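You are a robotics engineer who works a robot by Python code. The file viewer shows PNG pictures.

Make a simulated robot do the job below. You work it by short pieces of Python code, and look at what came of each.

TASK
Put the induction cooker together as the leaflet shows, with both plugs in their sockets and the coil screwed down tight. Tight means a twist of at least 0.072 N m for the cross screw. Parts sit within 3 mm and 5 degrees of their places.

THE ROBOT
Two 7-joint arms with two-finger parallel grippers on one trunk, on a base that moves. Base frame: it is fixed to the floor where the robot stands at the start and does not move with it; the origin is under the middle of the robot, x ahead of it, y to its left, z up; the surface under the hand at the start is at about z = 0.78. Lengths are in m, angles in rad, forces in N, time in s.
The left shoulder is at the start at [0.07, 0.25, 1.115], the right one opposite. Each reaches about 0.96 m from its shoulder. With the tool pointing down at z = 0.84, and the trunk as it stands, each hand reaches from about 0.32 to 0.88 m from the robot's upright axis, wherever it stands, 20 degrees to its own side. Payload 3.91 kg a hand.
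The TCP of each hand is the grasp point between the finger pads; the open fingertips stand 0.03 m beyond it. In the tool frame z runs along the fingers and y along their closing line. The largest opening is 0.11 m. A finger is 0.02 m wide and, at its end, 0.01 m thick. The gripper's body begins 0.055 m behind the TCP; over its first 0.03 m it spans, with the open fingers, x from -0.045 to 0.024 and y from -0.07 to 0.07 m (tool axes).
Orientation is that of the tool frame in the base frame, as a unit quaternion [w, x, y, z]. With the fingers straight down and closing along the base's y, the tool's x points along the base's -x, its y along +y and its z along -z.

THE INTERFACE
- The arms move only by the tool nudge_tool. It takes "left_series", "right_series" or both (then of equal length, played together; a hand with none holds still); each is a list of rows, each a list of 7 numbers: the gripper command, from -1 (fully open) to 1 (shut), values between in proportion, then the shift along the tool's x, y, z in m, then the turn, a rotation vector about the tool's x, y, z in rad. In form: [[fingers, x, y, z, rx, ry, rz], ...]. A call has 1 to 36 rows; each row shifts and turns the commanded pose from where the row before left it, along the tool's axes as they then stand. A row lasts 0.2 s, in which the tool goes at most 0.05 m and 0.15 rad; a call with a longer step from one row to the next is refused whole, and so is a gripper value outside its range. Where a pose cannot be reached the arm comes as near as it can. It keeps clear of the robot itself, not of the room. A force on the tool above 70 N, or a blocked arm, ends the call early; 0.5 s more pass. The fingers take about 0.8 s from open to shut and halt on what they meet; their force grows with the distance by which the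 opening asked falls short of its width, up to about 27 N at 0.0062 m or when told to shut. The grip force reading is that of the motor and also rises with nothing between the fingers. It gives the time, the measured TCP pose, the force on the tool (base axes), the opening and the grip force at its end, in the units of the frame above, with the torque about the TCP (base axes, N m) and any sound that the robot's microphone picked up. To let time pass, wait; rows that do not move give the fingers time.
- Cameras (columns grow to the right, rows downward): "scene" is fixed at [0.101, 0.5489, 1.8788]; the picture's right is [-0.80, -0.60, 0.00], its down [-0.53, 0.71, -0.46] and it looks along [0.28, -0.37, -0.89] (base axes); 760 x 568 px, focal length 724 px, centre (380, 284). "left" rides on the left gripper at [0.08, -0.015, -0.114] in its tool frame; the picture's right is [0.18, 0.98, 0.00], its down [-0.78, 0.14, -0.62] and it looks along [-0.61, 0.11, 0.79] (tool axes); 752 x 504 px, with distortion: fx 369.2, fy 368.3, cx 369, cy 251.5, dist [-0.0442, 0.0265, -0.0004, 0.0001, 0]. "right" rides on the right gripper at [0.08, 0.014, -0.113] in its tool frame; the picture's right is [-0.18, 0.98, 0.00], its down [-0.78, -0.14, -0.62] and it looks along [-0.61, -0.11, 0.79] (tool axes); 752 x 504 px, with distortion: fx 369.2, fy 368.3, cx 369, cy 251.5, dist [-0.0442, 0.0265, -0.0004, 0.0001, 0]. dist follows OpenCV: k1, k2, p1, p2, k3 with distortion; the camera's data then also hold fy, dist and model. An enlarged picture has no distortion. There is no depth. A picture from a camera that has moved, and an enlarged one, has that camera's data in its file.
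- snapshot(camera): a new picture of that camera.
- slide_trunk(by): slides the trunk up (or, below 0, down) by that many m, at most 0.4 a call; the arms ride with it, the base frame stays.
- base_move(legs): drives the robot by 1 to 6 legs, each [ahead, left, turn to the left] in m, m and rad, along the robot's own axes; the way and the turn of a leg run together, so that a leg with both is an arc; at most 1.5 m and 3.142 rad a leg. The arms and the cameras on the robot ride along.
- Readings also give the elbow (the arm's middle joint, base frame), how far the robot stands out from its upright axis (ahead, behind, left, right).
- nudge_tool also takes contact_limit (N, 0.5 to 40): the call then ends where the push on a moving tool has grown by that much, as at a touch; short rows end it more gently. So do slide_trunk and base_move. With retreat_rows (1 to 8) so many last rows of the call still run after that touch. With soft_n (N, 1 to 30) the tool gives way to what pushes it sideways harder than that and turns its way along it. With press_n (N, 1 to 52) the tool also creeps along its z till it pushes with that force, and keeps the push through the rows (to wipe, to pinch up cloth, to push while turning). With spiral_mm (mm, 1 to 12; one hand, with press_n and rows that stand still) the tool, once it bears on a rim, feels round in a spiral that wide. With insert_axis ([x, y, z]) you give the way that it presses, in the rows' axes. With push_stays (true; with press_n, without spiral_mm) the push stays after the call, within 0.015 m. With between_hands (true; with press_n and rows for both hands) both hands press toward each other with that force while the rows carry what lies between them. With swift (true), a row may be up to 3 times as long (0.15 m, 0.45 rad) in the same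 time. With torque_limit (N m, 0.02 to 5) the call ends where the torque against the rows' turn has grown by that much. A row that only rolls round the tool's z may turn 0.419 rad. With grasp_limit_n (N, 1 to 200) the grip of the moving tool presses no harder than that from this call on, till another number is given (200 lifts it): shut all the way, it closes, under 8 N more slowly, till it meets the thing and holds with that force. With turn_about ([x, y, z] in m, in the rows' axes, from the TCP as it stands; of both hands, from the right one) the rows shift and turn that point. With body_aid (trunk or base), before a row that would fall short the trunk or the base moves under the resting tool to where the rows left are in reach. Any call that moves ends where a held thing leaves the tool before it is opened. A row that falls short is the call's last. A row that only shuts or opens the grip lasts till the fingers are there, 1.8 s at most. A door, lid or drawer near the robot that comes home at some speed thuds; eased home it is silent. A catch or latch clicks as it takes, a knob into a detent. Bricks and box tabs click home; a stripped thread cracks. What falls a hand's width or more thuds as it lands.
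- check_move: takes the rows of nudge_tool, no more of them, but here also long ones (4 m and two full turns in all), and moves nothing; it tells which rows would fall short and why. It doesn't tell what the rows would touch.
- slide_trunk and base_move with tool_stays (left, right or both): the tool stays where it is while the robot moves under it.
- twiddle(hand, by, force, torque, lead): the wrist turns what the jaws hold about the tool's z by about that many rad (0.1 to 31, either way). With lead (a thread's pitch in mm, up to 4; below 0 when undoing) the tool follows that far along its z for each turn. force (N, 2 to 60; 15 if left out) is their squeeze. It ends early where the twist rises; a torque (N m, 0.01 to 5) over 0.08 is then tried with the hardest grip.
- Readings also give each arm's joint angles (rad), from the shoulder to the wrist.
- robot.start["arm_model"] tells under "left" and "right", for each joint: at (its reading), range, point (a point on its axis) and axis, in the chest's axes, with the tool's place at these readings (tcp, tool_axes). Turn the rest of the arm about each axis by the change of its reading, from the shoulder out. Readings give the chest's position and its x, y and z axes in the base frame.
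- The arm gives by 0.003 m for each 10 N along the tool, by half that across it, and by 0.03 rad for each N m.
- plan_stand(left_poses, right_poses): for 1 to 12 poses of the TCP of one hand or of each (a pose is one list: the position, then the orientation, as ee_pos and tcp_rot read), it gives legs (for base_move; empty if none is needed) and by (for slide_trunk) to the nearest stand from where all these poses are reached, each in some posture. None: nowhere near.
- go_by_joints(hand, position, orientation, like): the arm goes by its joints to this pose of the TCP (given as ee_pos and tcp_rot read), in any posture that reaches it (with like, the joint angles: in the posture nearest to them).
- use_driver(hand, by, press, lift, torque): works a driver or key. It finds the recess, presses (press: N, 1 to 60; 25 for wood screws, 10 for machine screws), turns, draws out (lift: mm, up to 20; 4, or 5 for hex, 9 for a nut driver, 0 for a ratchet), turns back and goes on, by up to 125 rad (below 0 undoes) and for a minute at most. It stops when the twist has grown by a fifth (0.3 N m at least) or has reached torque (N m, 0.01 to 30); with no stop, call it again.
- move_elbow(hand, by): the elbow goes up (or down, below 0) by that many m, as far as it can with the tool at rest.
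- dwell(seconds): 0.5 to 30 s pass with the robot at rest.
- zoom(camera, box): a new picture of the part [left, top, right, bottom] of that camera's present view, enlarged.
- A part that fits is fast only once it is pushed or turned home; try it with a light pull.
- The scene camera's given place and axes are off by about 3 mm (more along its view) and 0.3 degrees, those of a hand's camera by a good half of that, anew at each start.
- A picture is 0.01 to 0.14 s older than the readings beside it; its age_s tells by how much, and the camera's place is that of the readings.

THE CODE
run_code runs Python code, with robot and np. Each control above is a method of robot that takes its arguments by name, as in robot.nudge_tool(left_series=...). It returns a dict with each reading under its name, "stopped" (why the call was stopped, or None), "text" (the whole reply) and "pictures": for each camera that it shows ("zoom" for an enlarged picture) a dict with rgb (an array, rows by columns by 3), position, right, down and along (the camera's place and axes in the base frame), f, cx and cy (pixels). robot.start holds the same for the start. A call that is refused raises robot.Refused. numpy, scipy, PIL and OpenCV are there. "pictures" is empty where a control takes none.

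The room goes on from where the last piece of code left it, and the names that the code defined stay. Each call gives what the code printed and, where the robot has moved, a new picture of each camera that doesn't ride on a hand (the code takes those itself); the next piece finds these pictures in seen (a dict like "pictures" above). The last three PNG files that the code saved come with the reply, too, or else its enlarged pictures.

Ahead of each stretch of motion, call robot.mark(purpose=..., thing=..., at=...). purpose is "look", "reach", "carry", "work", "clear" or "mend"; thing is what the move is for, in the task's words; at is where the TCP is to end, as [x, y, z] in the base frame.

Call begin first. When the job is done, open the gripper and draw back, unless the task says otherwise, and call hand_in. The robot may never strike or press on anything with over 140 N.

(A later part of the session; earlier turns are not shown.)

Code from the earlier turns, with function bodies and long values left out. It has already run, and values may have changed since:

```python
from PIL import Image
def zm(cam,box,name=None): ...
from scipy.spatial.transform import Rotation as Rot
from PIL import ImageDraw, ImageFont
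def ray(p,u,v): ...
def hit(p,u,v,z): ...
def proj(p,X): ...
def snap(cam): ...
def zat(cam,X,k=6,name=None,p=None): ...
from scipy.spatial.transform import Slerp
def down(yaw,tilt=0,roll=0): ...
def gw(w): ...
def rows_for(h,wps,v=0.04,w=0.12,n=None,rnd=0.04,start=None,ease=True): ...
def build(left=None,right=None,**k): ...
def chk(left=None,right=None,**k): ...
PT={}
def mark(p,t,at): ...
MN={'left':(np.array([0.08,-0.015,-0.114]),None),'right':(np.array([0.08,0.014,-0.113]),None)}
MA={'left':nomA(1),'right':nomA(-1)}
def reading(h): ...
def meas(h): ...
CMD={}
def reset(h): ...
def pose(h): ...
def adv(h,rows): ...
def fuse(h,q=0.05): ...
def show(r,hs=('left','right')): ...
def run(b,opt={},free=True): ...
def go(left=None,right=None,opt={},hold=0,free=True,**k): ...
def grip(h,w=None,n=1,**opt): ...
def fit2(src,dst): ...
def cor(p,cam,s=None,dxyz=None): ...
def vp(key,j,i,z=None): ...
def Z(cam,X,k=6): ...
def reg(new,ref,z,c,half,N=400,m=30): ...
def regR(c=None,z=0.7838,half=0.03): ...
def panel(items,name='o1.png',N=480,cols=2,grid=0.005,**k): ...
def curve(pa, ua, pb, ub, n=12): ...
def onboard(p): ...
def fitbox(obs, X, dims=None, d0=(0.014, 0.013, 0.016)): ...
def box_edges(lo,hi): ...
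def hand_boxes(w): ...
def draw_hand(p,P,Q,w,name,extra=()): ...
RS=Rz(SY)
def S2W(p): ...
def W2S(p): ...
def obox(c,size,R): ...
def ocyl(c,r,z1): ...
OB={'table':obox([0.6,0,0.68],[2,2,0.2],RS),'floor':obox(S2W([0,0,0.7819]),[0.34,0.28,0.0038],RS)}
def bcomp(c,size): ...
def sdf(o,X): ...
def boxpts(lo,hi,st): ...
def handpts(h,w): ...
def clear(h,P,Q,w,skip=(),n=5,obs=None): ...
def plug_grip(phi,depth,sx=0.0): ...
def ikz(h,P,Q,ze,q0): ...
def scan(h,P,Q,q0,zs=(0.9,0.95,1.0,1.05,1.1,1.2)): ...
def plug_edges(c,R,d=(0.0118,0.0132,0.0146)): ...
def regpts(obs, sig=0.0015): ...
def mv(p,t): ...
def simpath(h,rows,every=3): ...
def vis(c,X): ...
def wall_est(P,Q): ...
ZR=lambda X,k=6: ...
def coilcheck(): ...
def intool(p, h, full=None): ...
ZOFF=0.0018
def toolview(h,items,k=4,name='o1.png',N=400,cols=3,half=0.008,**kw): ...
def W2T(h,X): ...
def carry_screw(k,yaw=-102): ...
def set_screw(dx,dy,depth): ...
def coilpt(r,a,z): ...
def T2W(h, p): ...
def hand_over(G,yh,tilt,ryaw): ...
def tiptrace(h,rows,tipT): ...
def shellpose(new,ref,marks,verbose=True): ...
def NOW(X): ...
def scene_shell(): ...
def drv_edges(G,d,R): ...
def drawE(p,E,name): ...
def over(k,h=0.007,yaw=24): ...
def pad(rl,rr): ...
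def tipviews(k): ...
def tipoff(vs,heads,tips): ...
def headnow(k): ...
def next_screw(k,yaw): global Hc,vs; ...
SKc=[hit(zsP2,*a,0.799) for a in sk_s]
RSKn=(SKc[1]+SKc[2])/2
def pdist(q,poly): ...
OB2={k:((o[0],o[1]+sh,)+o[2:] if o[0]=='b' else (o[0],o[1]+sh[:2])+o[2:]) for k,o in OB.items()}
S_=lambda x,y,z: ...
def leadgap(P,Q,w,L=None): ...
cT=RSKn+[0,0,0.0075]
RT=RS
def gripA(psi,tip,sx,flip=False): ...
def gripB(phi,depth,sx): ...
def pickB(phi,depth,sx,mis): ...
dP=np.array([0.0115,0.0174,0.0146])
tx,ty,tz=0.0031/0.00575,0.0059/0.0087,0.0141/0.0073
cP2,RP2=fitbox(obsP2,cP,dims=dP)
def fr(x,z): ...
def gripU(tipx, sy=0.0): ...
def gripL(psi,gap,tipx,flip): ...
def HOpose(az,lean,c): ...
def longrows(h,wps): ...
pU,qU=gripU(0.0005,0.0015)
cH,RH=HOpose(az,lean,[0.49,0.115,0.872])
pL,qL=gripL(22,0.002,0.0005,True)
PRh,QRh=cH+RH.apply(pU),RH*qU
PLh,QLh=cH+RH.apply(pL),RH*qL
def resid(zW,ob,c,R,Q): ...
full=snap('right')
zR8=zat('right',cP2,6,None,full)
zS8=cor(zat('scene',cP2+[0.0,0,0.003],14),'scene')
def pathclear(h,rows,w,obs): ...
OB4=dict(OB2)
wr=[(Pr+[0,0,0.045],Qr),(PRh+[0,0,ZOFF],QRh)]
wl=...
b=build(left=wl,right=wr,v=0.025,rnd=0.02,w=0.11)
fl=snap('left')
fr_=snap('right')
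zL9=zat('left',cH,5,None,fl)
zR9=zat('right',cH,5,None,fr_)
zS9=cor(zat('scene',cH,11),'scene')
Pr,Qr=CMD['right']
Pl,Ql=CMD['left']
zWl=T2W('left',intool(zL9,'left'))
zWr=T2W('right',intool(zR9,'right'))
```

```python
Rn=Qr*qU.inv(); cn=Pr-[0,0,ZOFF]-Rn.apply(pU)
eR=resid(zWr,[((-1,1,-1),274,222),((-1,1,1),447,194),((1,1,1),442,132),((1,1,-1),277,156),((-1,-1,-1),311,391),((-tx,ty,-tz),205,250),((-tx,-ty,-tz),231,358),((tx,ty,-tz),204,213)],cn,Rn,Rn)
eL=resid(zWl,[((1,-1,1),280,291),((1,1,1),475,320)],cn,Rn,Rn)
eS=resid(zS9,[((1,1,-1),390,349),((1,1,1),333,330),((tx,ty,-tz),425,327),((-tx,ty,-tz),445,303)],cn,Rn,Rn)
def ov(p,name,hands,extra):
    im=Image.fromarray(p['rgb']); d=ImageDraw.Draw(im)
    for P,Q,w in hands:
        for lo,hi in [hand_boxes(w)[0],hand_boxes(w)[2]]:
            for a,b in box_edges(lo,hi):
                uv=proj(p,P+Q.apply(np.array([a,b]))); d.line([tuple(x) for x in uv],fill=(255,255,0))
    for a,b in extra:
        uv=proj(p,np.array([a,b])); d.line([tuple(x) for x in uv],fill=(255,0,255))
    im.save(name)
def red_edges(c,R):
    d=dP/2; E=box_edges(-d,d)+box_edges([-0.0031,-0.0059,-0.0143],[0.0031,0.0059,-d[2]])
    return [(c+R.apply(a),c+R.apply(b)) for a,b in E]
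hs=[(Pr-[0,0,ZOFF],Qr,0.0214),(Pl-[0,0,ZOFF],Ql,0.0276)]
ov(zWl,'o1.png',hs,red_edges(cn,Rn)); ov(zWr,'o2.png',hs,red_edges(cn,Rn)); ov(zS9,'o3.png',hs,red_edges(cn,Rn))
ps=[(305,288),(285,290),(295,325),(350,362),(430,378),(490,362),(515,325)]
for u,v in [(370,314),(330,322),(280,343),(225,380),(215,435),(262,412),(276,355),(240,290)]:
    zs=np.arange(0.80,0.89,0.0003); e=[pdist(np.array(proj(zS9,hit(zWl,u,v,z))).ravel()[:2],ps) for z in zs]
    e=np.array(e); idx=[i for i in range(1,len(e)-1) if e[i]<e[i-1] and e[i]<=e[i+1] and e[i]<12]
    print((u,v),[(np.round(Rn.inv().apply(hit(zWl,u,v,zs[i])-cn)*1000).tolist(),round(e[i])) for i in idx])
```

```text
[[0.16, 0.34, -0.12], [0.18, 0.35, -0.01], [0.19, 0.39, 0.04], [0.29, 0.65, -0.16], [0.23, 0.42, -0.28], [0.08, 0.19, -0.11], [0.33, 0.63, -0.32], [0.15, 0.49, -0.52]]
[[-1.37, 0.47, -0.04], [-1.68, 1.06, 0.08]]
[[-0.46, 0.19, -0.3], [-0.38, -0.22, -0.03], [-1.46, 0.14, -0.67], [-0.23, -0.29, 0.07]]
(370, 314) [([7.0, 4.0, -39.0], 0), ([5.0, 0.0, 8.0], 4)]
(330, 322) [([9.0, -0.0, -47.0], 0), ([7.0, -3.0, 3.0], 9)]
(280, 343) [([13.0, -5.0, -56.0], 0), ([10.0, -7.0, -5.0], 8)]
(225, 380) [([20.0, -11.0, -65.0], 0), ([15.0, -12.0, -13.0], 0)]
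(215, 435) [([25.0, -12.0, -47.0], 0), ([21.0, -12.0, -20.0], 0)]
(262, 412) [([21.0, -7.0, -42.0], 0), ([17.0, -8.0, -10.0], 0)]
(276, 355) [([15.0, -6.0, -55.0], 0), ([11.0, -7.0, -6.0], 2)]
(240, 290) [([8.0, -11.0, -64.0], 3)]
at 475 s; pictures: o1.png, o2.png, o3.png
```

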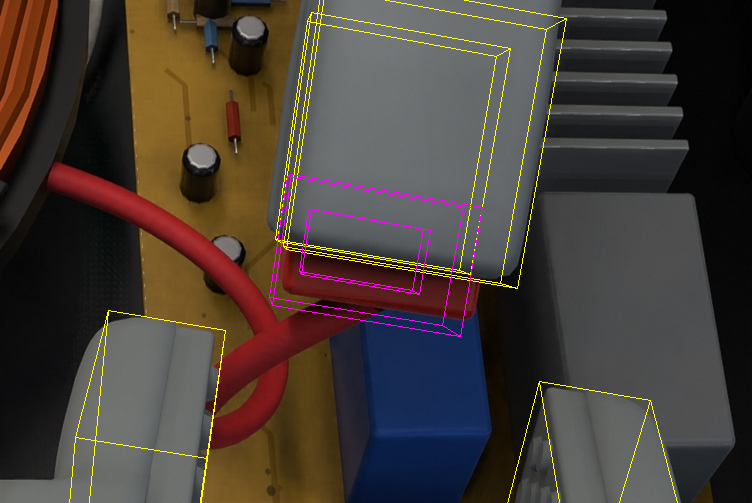

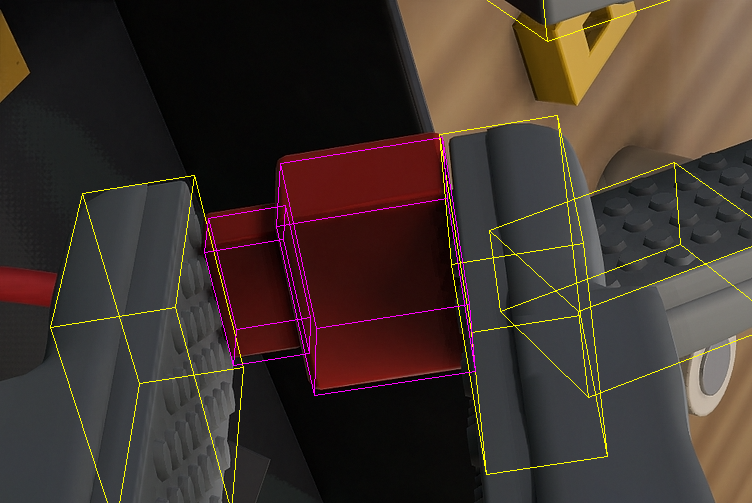

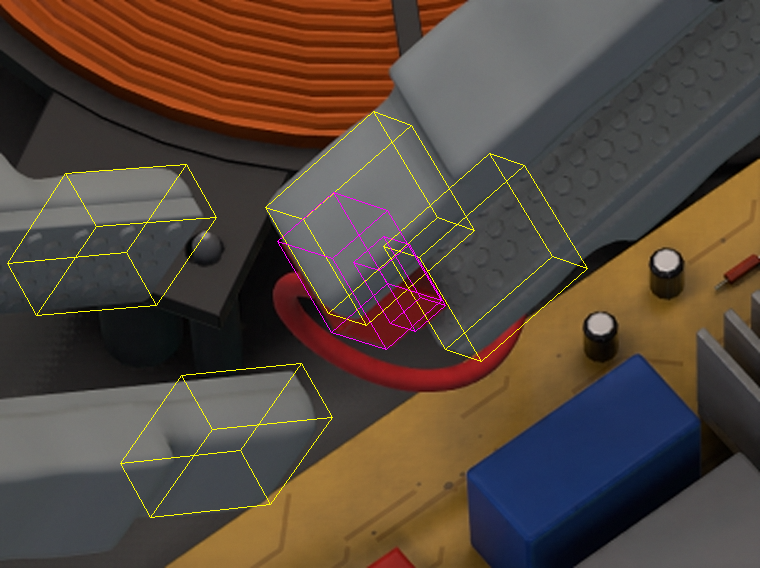

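```python
PLg=cn+Rn.apply(pL+np.array([-0.0014,0.0006,0]))+[0,0,ZOFF]; QLg=Rn*qL
print(Ql.inv().apply(PLg-Pl),(Ql.inv()*QLg).as_rotvec())
mark('mend','red plug',PLg)
r=go(left=[(PLg,QLg)],v=0.006,opt={'contact_limit':3})
fl=snap('left'); fr_=snap('right')
zL9=zat('left',cH,5,None,fl); zR9=zat('right',cH,5,None,fr_); zS9=cor(zat('scene',cH,11),'scene')
Image.fromarray(zL9['rgb']).save('o1.png'); Image.fromarray(zR9['rgb']).save('o2.png'); Image.fromarray(zS9['rgb']).save('o3.png')
```

```text
[ 0.0024 -0.0005  0.0228] [ 0.0036 -0.0023  0.0001]
t 476.5 stopped: None
left read [0.4997 0.1381 0.8784] cmd [0.5002 0.139  0.8801] yaw 64.69/64.88 z [-0.3588 -0.7595 -0.5426] F [-0.4, 0.8, 0.2] T [-0.01, 0.0, -0.02] w 0.0276 g 0.0 elb [0.303, 0.5459, 0.979]
left joints allow a turn about the tool's z of: [5.061, -1.571]
at 476 s; pictures: scene, o1.png, o2.png, o3.png
```

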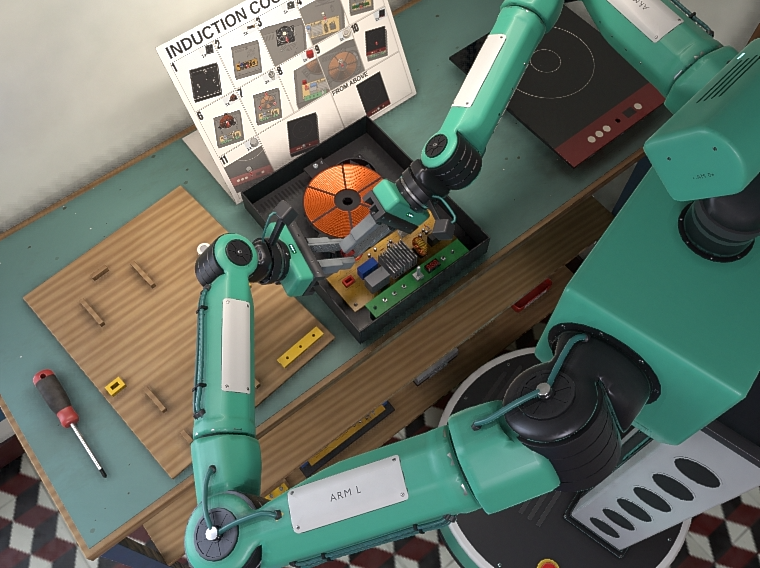

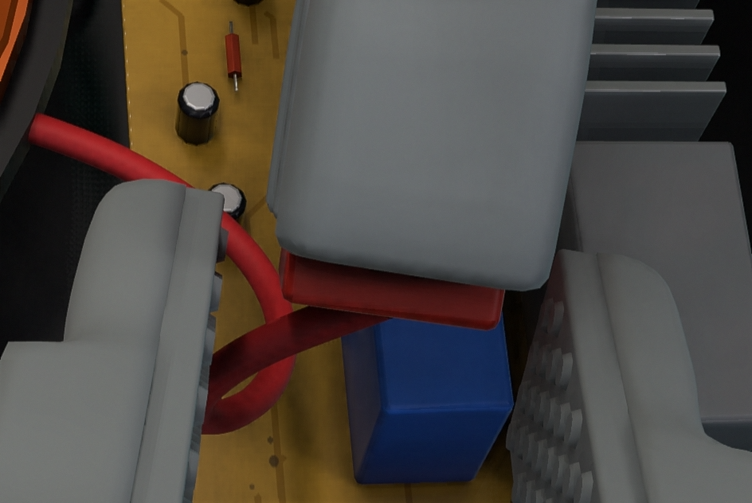

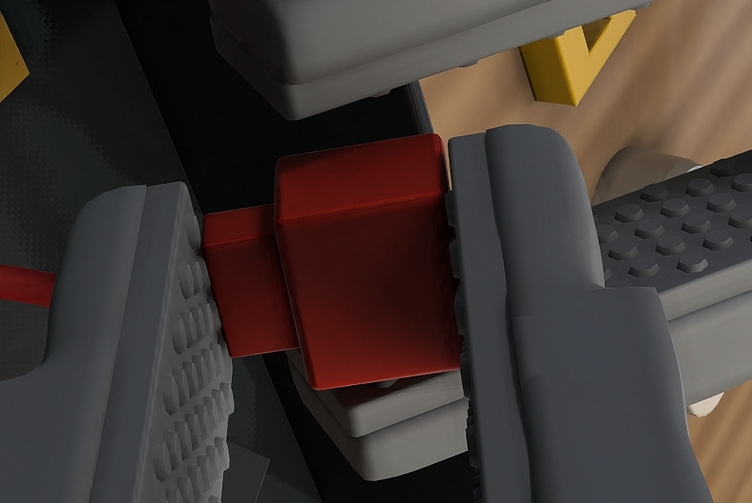

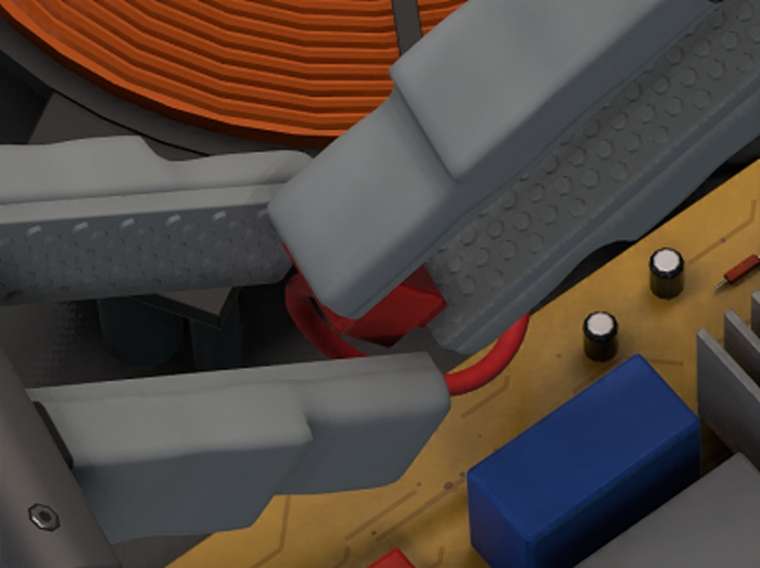

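```python
zWr=T2W('right',intool(zR9,'right')); cnR=cn+Rn.apply(eR)
def inplug(p,u,v,y,c):
    o,d=ray(p,u,v); o=Rn.inv().apply(o-c); d=Rn.inv().apply(d); return o+d*(y-o[1])/d[1]
for u,v,y in[(293,120,0.0143),(470,63,0.0143),(218,50,0.0143),(355,437,-0.0143),(465,403,-0.0143)]: print(np.round(inplug(zWr,u,v,y,cnR)*1000,1))
zWl=T2W('left',intool(zL9,'left')); Pl,Ql=CMD['left']
eL=resid(zWl,[((1,-1,1),282,300),((1,1,1),502,331)],cn,Rn,Rn)
for X in([0.01,0.0138,0.03],[0.01,-0.0138,0.03],[0.01,0.0138,0.019]): print(np.round(Rn.inv().apply(Pl-[0,0,ZOFF]+Ql.apply(X)-cn-Rn.apply(eL))*1000,1))
hs=[(Pr-[0,0,ZOFF],Qr,0.0214),(Pl-[0,0,ZOFF],Ql,0.0276)]
ov(zS9,'o1.png',hs,red_edges(cn,Rn))
```

```text
[ 1.1 14.3 -4.6]
[ 6.5 14.3 10.9]
[ 18.8  14.3 -12.1]
[ -5.8 -14.3  -4.3]
[ -2.9 -14.3   6. ]
[[-1.16, 0.8, -0.11], [-1.47, 1.48, 0.06]]
[-1.2 13.7 -3.8]
[ -1.2 -13.9  -3.8]
[ 2.9 13.7  6.4]
at 476 s; pictures: o1.png
```

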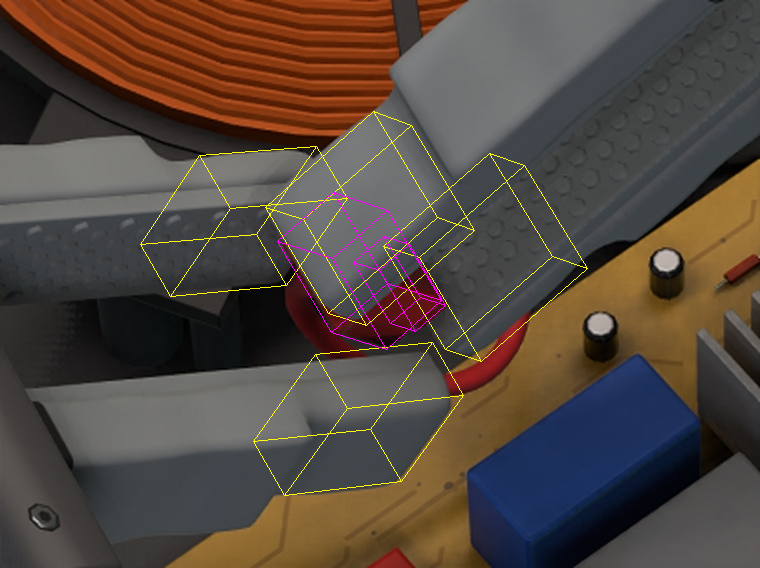

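```python
r=grip('left',None); print(r['right_force'],r['right_width'])
fl=snap('left'); fr_=snap('right')
zL9=zat('left',cH,5,None,fl); zR9=zat('right',cH,5,None,fr_)
Image.fromarray(zL9['rgb']).save('o1.png'); Image.fromarray(zR9['rgb']).save('o2.png')
```

```text
t 477.1 stopped: None
left read [0.4995 0.1387 0.8799] cmd [0.5002 0.139  0.8801] yaw 64.86/64.88 z [-0.3504 -0.7595 -0.5481] F [-0.6, -0.4, 0.0] T [0.02, -0.08, 0.02] w 0.0169 g 27.7 elb [0.304, 0.5454, 0.977]
left joints allow a turn about the tool's z of: [5.061, -1.571]|left_mean force: [-0.07, 0.18, 0.48]|right_mean force: [0.24, 0.24, -0.33]
[0.6, 0.9, 0.1] 0.0214
at 477 s; pictures: scene, o1.png, o2.png
```

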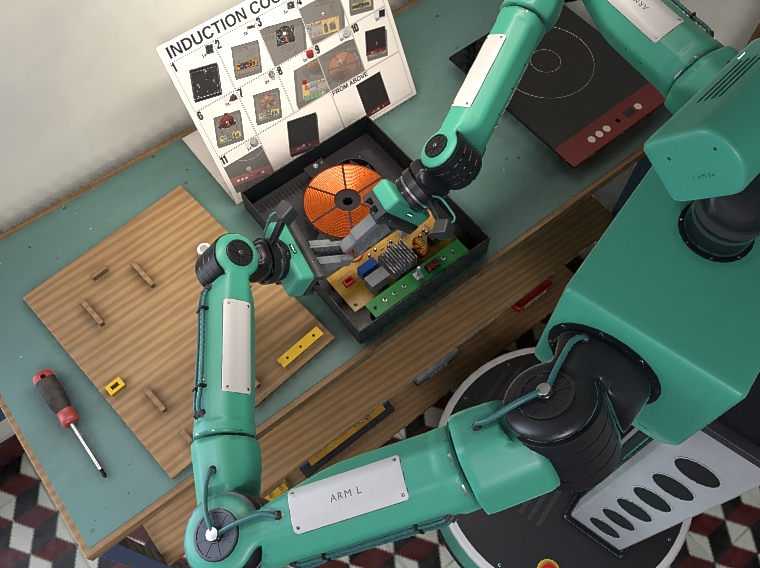

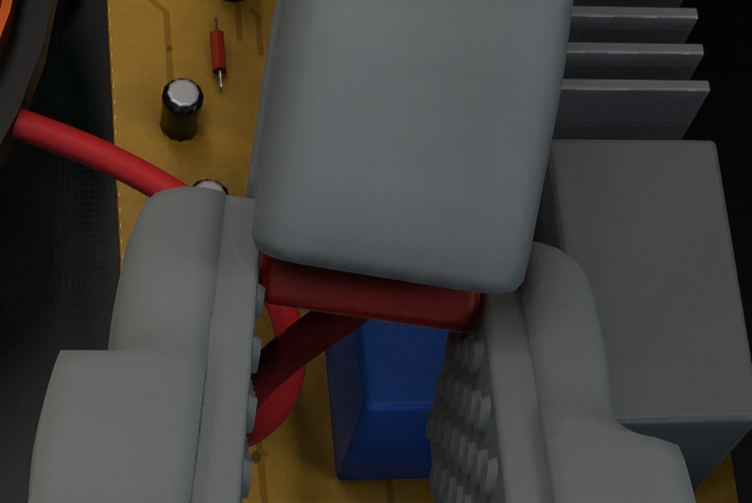

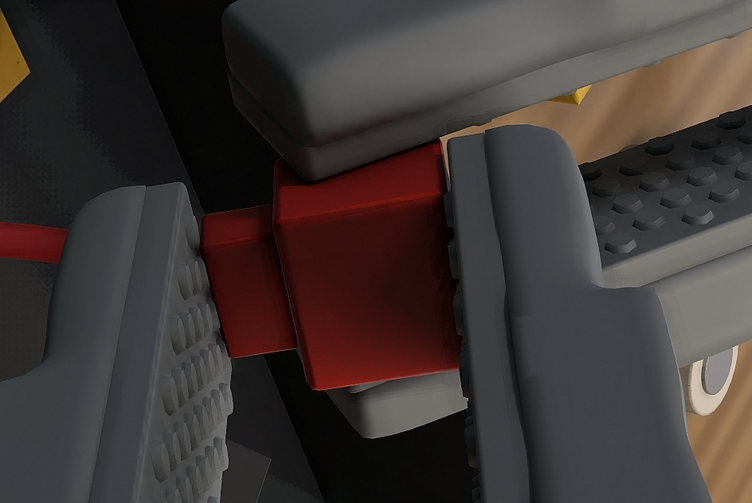

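```python
def campx(h,P,Q,X):
    o=P+Q.apply(MN[h][0]); A=Q.as_matrix()@MA[h]; x=A.T@(np.array(X)-o); return np.round([369+369*x[0]/x[2],251+369*x[1]/x[2]]),o.round(3)
Pr,Qr=CMD['right']
for Q2,P2 in[(Qr,Pr-Qr.apply([0,0,0.12])),(down(-5,0,-35),np.array([0.45,-0.02,0.97])),(down(10,0,-30),np.array([0.46,-0.03,0.97])),(down(20,0,-25),np.array([0.47,-0.03,0.97]))]:
    print(campx('right',P2,Q2,RSKn),Q2.apply([0,0,1]).round(2)); simpath('right',rows_for('right',[(Pr-Qr.apply([0,0,0.05]),Qr),(P2,Q2)]))
print(Qr.apply([0,0,1]))
```

```text
(array([301.,  85.]), array([ 0.328, -0.04 ,  1.033])) [ 0.35  0.74 -0.57]
elbow z min/end 1.118 1.177 wall min/end 0.074 0.074 ikerr 0.00 [ 1.8   0.69 -1.97  2.38 -2.53  0.56 -0.44]
(array([402.,  97.]), array([ 0.366, -0.066,  1.071])) [ 0.05  0.57 -0.82]
elbow z min/end 1.118 1.402 wall min/end 0.132 0.208 ikerr 1.77 [ 2.45  0.25 -2.55  2.2  -2.84 -0.16  0.09]
(array([429., 127.]), array([ 0.389, -0.088,  1.075])) [-0.09  0.49 -0.87]
elbow z min/end 1.118 1.408 wall min/end 0.133 0.236 ikerr 5.06 [ 2.46  0.18 -2.55  2.12 -2.84 -0.34 -0.08]
(array([446., 145.]), array([ 0.407, -0.09 ,  1.078])) [-0.14  0.4  -0.91]
elbow z min/end 1.119 1.421 wall min/end 0.136 0.271 ikerr 7.28 [ 2.49  0.08 -2.55  2.07 -2.84 -0.44 -0.17]
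[ 0.3466  0.7429 -0.5727]
at 477 s; pictures: none, as the robot has not moved
```

```python
from scipy.spatial import cKDTree
def handgap(b,wl_,wr_):
    S={h:CMD[h] for h in('left','right')}; HP={'left':np.vstack(list(handpts('left',wl_).values())),'right':np.vstack(list(handpts('right',wr_).values()))}; out=[]
    n=len(list(b.values())[0])
    for i in range(n):
        for h in S:
            if h+'_series' in b:
                row=b[h+'_series'][i]; P,Q=S[h]; S[h]=(P+Q.apply(row[1:4]),Q*Rot.from_rotvec(row[4:7]))
        A=S['left'][0]+S['left'][1].apply(HP['left']); B=S['right'][0]+S['right'][1].apply(HP['right'])
        out.append(round(cKDTree(A).query(B)[0].min()*1000))
    print('hand gap',out)
Pl,Ql=CMD['left']
pLm=pL+np.array([0.0005,0,-0.0005]); QLp=RT*qL; PLp=cT+RT.apply(pLm)+[0,0,ZOFF]
PRo=Pr-Qr.apply([0,0,0.125])
wr=[(Pr-Qr.apply([0,0,0.07]),Qr,gw(0.032)),(PRo,Qr,gw(0.032))]
# left: turn about the plug
pc=-qL.inv().apply(pLm); c0=Pl+Ql.apply(pc); c1=PLp+QLp.apply(pc)+[0,0,0.0135]; sl=Slerp([0,1],Rot.concatenate([Ql,QLp]))
wl=[]
for t,u in[(0.04,0.0),(0.25,0.08),(0.5,0.22),(0.75,0.4),(1,0.62),(1,1)]:
    c=c0+(c1-c0)*np.array([min(1,u/0.62),min(1,u/0.62),u]); wl.append((c-sl(t).apply(pc),sl(t),1.0))
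b=build(left=wl,right=wr,v=0.02,rnd=0.008,w=0.11); handgap(b,0.017,0.032); pathclear('left',b['left_series'],0.017,OB4); simpath('left',b['left_series']); simpath('right',b['right_series'])
c=chk(left=wl,right=wr,v=0.02,rnd=0.008,w=0.11)
```

```text
hand gap [6, 12, 19, 25, 31, 39, 46, 53, 57, 53, 47, 42, 38, 34, 35, 40, 43]
left [(37.6, 'fing', 'tabL'), (37.2, 'fing', 'tabL'), (36.8, 'fing', 'tabL'), (36.2, 'fing', 'tabL'), (35.6, 'fing', 'tabL'), (35.0, 'fing', 'pinL'), (34.4, 'fing', 'pinL'), (33.8, 'fing', 'pinL'), (33.4, 'fing', 'pinL'), (32.5, 'fing', 'wL'), (31.7, 'fing', 'wL'), (30.9, 'fing', 'blue'), (27.3, 'fing', 'blue'), (23.2, 'fing', 'blue'), (19.0, 'fing', 'blue'), (7.3, 'fing', 'blue'), (3.1, 'fing', 'blue')]
elbow z min/end 0.979 1.014 wall min/end 0.982 0.982 ikerr 0.00 [ 1.28  0.55 -1.43  1.75  1.64 -1.82  0.96]
elbow z min/end 1.112 1.180 wall min/end 0.070 0.070 ikerr 0.00 [ 1.81  0.7  -1.98  2.39 -2.52  0.56 -0.45]
rows 17
every row is in reach
at 477 s; pictures: scene
```

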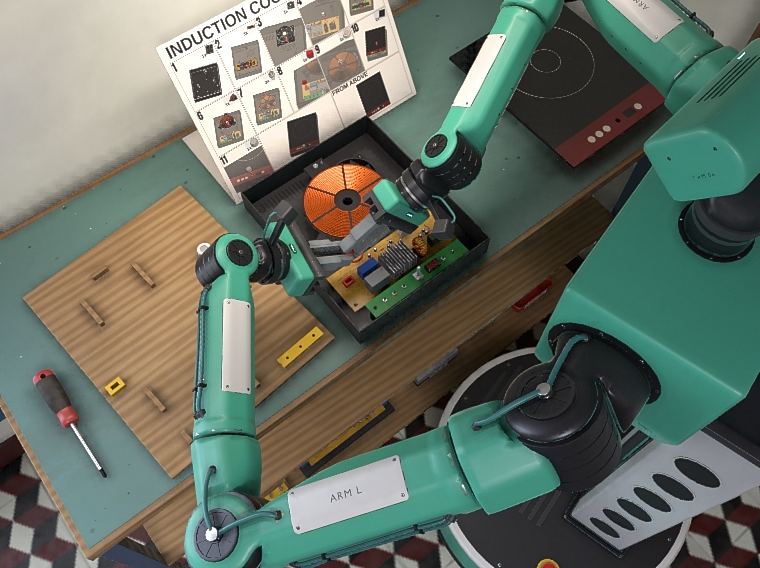

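```python
mark('clear','red plug',PRo)
r=grip('right',0.032,grasp_limit_n=200)
zR9=zat('right',cH,5); Image.fromarray(zR9['rgb']).save('o3.png')
print(r['left_width'])
mark('carry','red plug',PLp)
r=go(left=wl,right=wr,v=0.02,rnd=0.008,w=0.11)
XI=RSKn+[0,0,0.009]
fl=snap('left'); fr_=snap('right')
zLa=zat('left',XI,5.5,None,fl); zRa=zat('right',XI,10,None,fr_); zSa=cor(zat('scene',XI,14),'scene')
Image.fromarray(zLa['rgb']).save('o1.png'); Image.fromarray(zRa['rgb']).save('o2.png'); Image.fromarray(zSa['rgb']).save('o3.png')
```

```text
t 477.6 stopped: None
right read [0.477  0.0914 0.8879] cmd [0.4776 0.0917 0.8879] yaw -24.94/-24.95 z [ 0.3467  0.7411 -0.575 ] F [-0.7, -0.6, -0.3] T [-0.03, 0.0, -0.01] w 0.0324 g 0.1 elb [0.4409, -0.4002, 1.11]
right joints allow a turn about the tool's z of: [4.887, -2.967]|left_mean force: [-0.07, 0.19, 0.2]|right_mean force: [0.51, -0.02, -0.02]
0.0169
t 482.2 stopped: None
left read [0.4991 0.1238 0.8423] cmd [0.499  0.1241 0.8424] yaw -14.58/-14.73 z [-0.356   0.0972 -0.9294] F [0.0, 0.0, 0.9] T [0.0, 0.0, 0.05] w 0.0169 g 27.1 elb [0.4163, 0.4452, 1.0402]
right read [ 0.4338 -0.001   0.9587] cmd [ 0.4343 -0.0013  0.9592] yaw -24.94/-24.96 z [ 0.3467  0.7411 -0.575 ] F [0.3, 0.4, -0.6] T [-0.03, 0.0, 0.0] w 0.0324 g 0.1 elb [0.3808, -0.501, 1.1586]
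left joints allow a turn about the tool's z of: [3.84, -2.094]|right joints allow a turn about the tool's z of: [4.887, -2.967]
at 482 s; pictures: scene, o1.png, o2.png, o3.png
```

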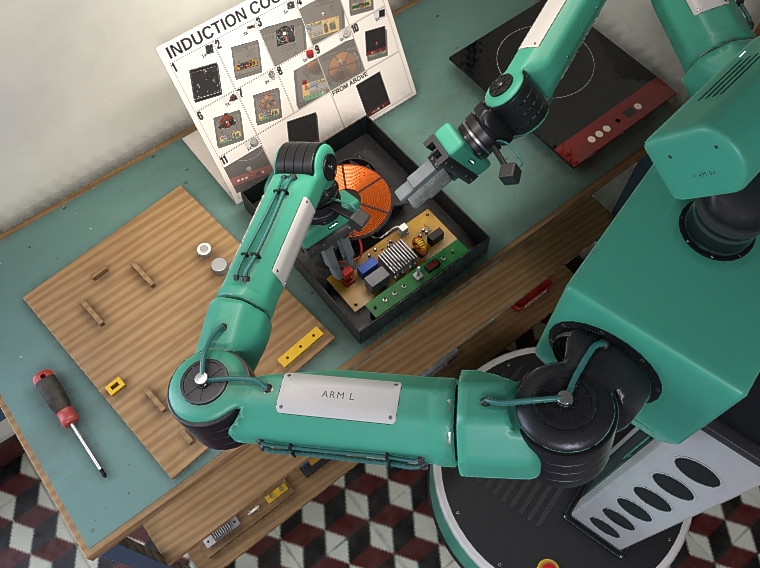

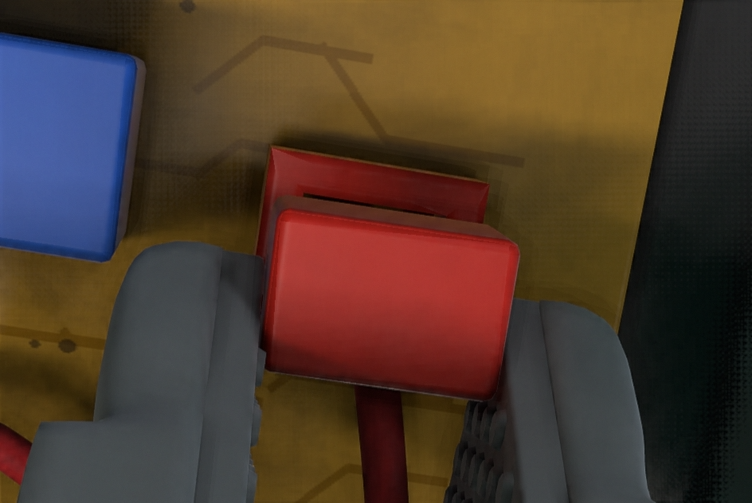

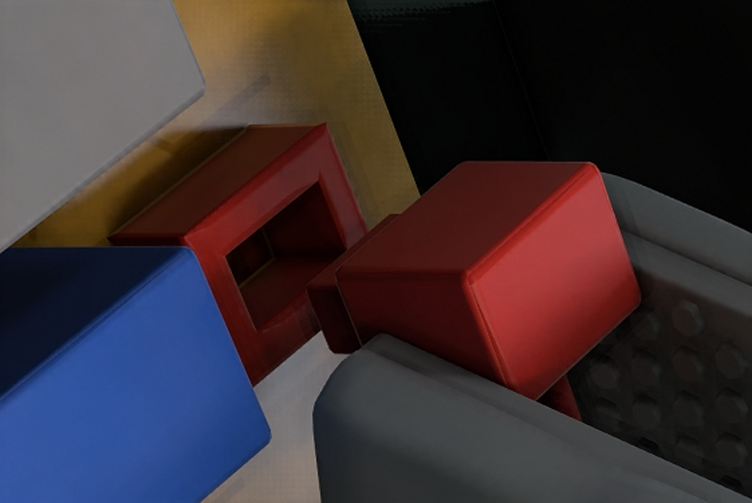

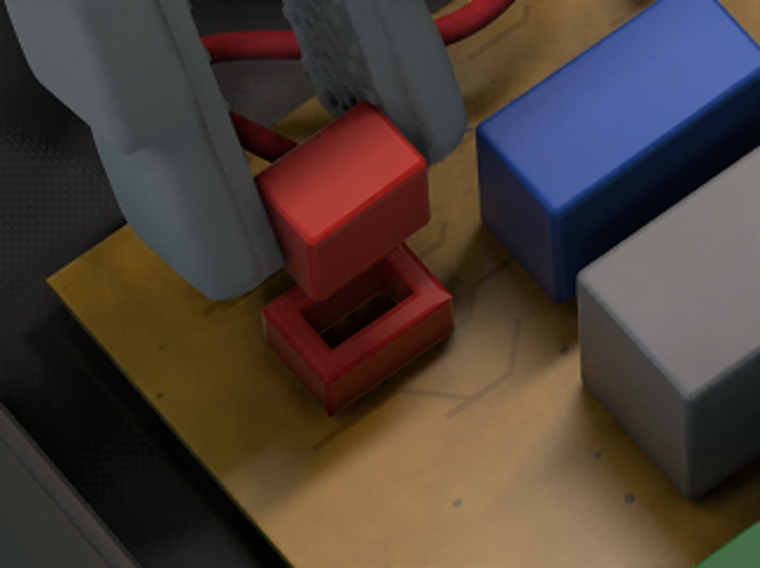

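```python
NL=hit(zSa,327,377,0.799); NR=hit(zSa,452,298,0.799); FLc=hit(zSa,262,312,0.799); FRc=hit(zSa,402,242,0.799); print(NL,NR,FLc,FRc)
SC_=(NL+NR+FLc+FRc)/4; hole=[hit(zSa,u,v,0.7985) for u,v in[(300,310),(332,348),(414,291),(382,259)]]; print(SC_,np.mean(hole,0),RSKn)
def regto(p,pts):
    E=[]
    for X,u,v in pts:
        o,d=ray(p,u,v); E.append(X-(o+((X-o)@d)*d))
    print(np.round(np.array(E)*1000,1).tolist()); return mv(p,np.mean(E,0))
zl2=regto(cor(zLa,'left'),[(NR,272,146),(NL,489,184)]); zr2=regto(cor(zRa,'right'),[(NR,184,242),(NL,327,124)])
ob=[(zl2,(-1,-1,1),278,207),(zl2,(-1,1,1),521,243),(zl2,(1,1,1),496,401),(zl2,(1,-1,1),265,372),(zl2,(-1,-1,-1),288,196),(zl2,(-1,1,-1),490,226),
(zr2,(-1,-1,1),467,275),(zr2,(-1,1,1),596,162),(zr2,(1,1,1),642,303),(zr2,(-1,1,-1),461,161),(zr2,(-1,-1,-1),335,270),(zr2,(-tx,-ty,-tz),306,286),(zr2,(tx,-ty,-tz),333,354),
(zSa,(1,-1,1),367,101),(zSa,(-1,-1,1),427,162),(zSa,(-1,1,1),311,246),(zSa,(1,1,1),253,180),(zSa,(-1,-1,-1),432,220),(zSa,(-1,1,-1),318,302)]
c3,R3=fitbox(ob,cT+[0,0,0.013],dims=dP)
tip3=c3+R3.apply([0,0,-0.0143]); print('tongue end - socket (shell axes, mm)',np.round(RS.inv().apply(tip3-SC_)*1000,2),'rot deg',np.degrees((R3*RS.inv()).as_rotvec()).round(2))
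```

```text
[0.4766 0.1391 0.799 ] [0.4711 0.1217 0.799 ] [0.4883 0.1369 0.799 ] [0.4806 0.1193 0.799 ]
[0.4792 0.1292 0.799 ] [0.4801 0.1288 0.7985] [0.4797 0.1292 0.799 ]
[[0.2, -0.5, -0.0], [0.8, -1.3, -0.1]]
[[-0.5, 0.8, 0.3], [0.4, -0.2, 0.1]]
rms 0.36786352764452657 c [0.4822 0.128  0.8208] dims [0.014 0.013 0.016]
lead [ 0.9723 -0.2329 -0.0192] across [0.2331 0.9724 0.0085] up [ 0.0167 -0.0128  0.9998]
tongue end - socket (shell axes, mm) [ 2.99 -0.34  7.49] rot deg [0.74 0.95 1.34]
at 482 s; pictures: none, as the robot has not moved
```

```python
NL=SKc[1]+SKc[2]-SKc[0]; NR=SKc[1]
zl3=regto(cor(zLa,'left'),[(NR,272,146),(NL,489,184)]); zr3=regto(cor(zRa,'right'),[(NR,184,242),(NL,327,124)])
ob=[({id(zl2):zl3,id(zr2):zr3}.get(id(p),p),s,u,v) for p,s,u,v in ob]
c3,R3=fitbox(ob,cT+[0,0,0.013],dims=dP)
tip3=c3+R3.apply([0,0,-0.0143]); rv=(R3*RS.inv()).as_rotvec(); print(np.round(RS.inv().apply(tip3-RSKn)*1000,2),np.degrees(rv).round(2))
Pl,Ql=CMD['left']; dR=Rot.from_rotvec(-0.8*rv); tw=tip3+[0,0,ZOFF]
P1=tw+dR.apply(Pl-tw)+(RSKn-tip3)*[1,1,0]; Q1=dR*Ql; h0=tip3[2]-0.799
mark('carry','red plug',P1-[0,0,h0+0.007])
r=go(left=[(P1-[0,0,h0-0.003],Q1,1.0),(P1-[0,0,h0+0.008],Q1,1.0)],v=0.0022,rnd=0.001,opt={'contact_limit':6})
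print('went down',Pl[2]-CMD['left'][0][2],'of',h0+0.007)
fl=snap('left'); fr_=snap('right')
zLa=zat('left',XI,5.5,None,fl); zRa=zat('right',XI,10,None,fr_); zSa=cor(zat('scene',XI,14),'scene')
Image.fromarray(zLa['rgb']).save('o1.png'); Image.fromarray(zRa['rgb']).save('o2.png'); Image.fromarray(zSa['rgb']).save('o3.png')
```

```text
[[0.2, -0.4, -0.0], [0.1, -0.6, -0.1]]
[[-0.5, 0.9, 0.3], [-0.3, 0.5, 0.2]]
rms 0.3947219596053285 c [0.4818 0.1282 0.8211] dims [0.014 0.013 0.016]
lead [ 0.9722 -0.233  -0.0231] across [0.2332 0.9724 0.0069] up [ 0.0209 -0.0121  0.9997]
[ 1.99 -0.29  7.77] [0.71 1.19 1.34]
t 484.5 stopped: stopped in row 9 (left hand): the force on the tool changed by as much as was asked; the commanded pose now lies on the row's line, as far along as the tool got
left read [0.4972 0.1249 0.8336] cmd [0.4973 0.1257 0.8325] yaw -15.94/-15.90 z [-0.3407  0.0933 -0.9355] F [0.5, -1.4, -0.4] T [-0.02, -0.05, 0.0] w 0.0169 g 26.9 elb [0.4118, 0.4468, 1.0385]
left joints allow a turn about the tool's z of: [3.84, -2.094]|stopped in row 9 (left hand): the force on the tool changed by as much as was asked; the commanded pose now lies on the row's line, as far along as the tool got
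went down 0.009853656932349297 of 0.014772230111115274
at 484 s; pictures: scene, o1.png, o2.png, o3.png
```

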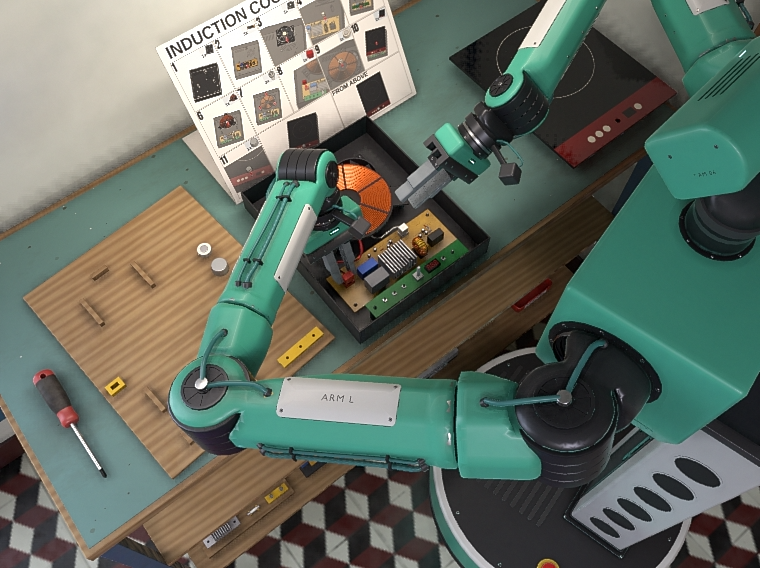

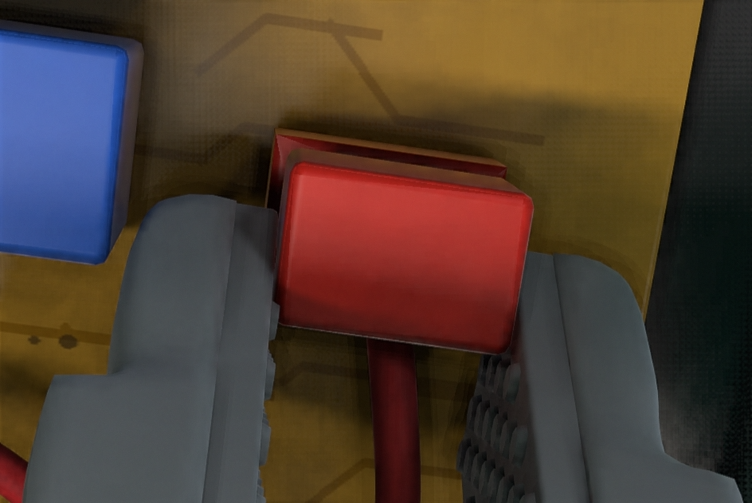

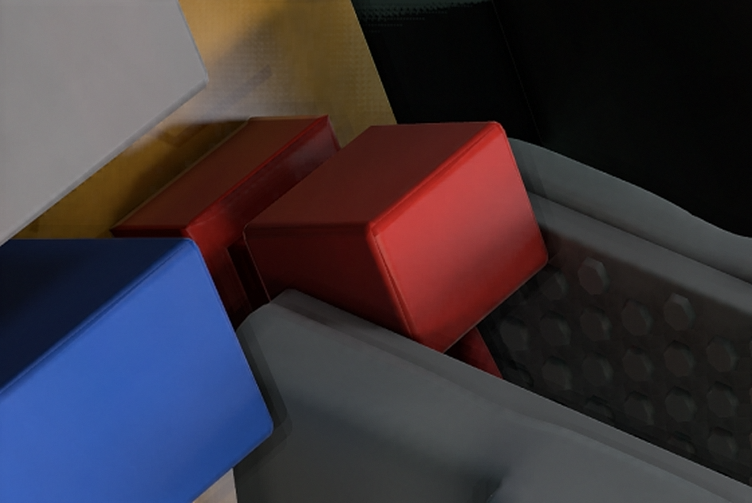

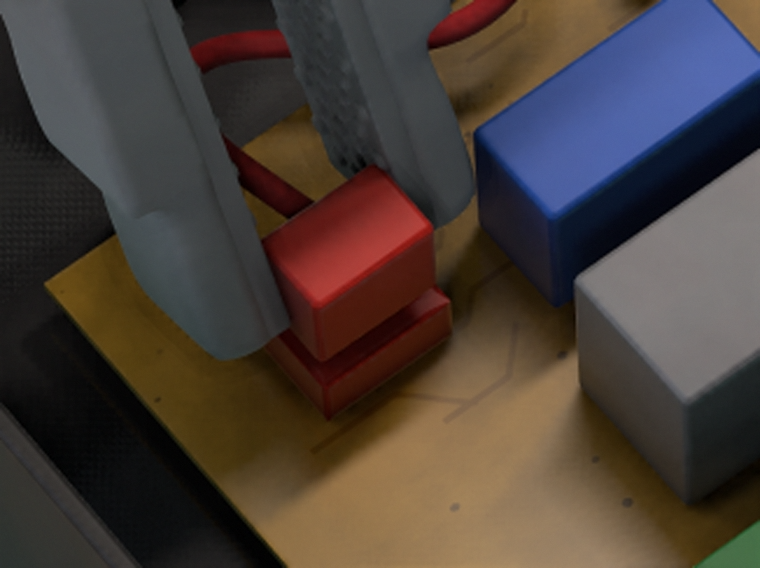

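```python
Pl,Ql=CMD['left']; ax=[float(x) for x in Ql.inv().apply([0,0,-1])]
mark('work','red plug',Pl-[0,0,0.005])
r=run({'left_series':[[1.0,0,0,0,0,0,0]]*7},{'press_n':16,'insert_axis':ax})
print('went down',Pl-CMD['left'][0]); print(r['text'][-350:])
fl=snap('left'); fr_=snap('right')
zLa=zat('left',XI,5.5,None,fl); zRa=zat('right',XI,10,None,fr_); zSa=cor(zat('scene',XI,14),'scene')
Image.fromarray(zLa['rgb']).save('o1.png'); Image.fromarray(zRa['rgb']).save('o2.png'); Image.fromarray(zSa['rgb']).save('o3.png')
```

```text
t 486.1 stopped: None
left read [0.497  0.1241 0.8288] cmd [0.497  0.1251 0.8284] yaw -16.18/-16.11 z [-0.3459  0.0967 -0.9333] F [-0.4, 0.8, 17.0] T [0.14, 0.3, -0.06] w 0.0169 g 26.7 elb [0.4114, 0.4425, 1.0323]
left joints allow a turn about the tool's z of: [3.84, -2.094]|heard: snap|left_mean force: [0.47, 0.87, 11.42]|right_mean force: [0.17, 0.16, -0.08]
went down [0.0003 0.0006 0.0042]
1617]
left joints allow a turn about the tool's z of: [3.84, -2.094]
trunk travel left (down, up): [-0.549, 0.391]
robot x, y, heading: [0.0026, 0.001, 0.0]
stands out: [0.622, 0.29, 0.512, 0.58]
chest position: [0.0035, -0.0005, 1.1132]
chest axes: [[1.0, 0.0001, -0.0026], [-0.0001, 1.0, 0.0003], [0.0026, -0.0003, 1.0]]
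heard: snap
stops so far: 1
at 486 s; pictures: scene, o1.png, o2.png, o3.png
```

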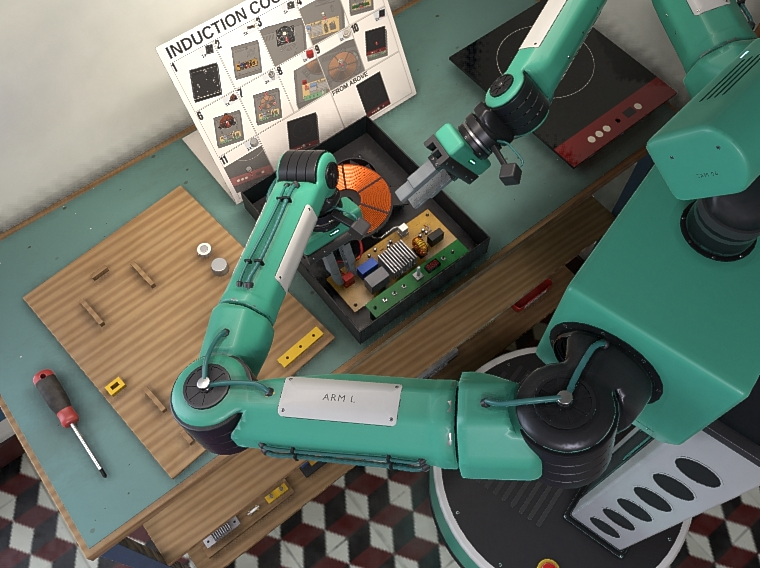

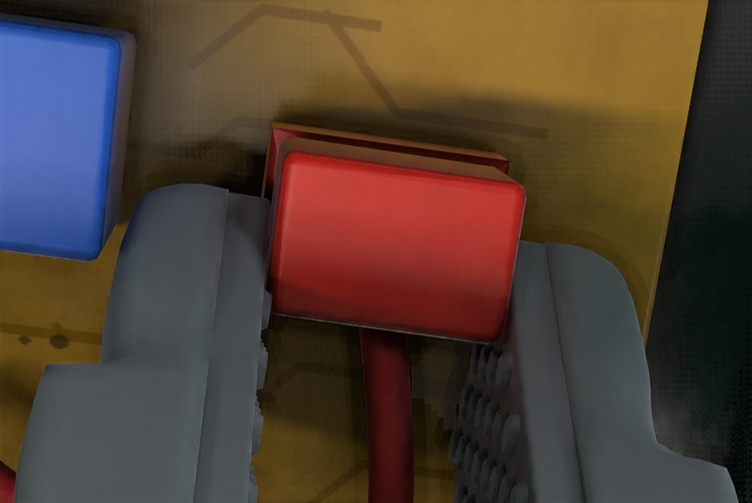

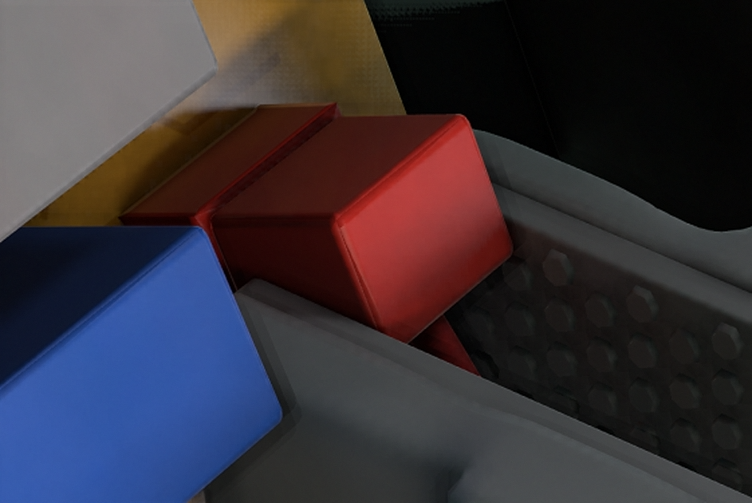

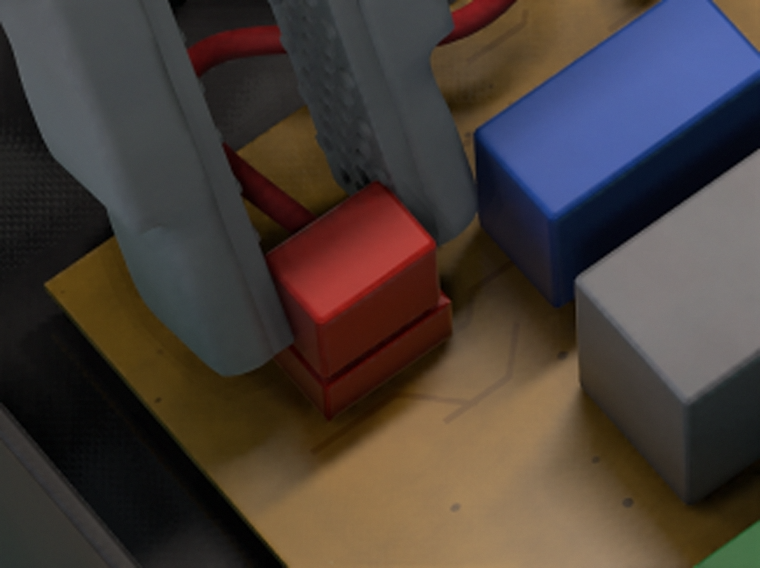

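```python
print(PT['sensor'],PT['knob'])
XS=np.array([0.696,0.235,0.793])
zs1=cor(zat('scene',XS,11),'scene'); Image.fromarray(zs1['rgb']).save('o1.png')
fr_=snap('right'); fl=snap('left'); print(proj(fr_,XS),proj(fl,XS))
Image.fromarray(np.vstack([fr_['rgb'],fl['rgb']])).save('o2.png')
z=zm('scene',[215,30,420,205],'o3.png')
```

```text
[0.717  0.2319 0.8002] [0.6741 0.2384 0.8022]
[422.6163 157.9825] [567.332  495.4682]
at 486 s; pictures: o1.png, o2.png, o3.png
```

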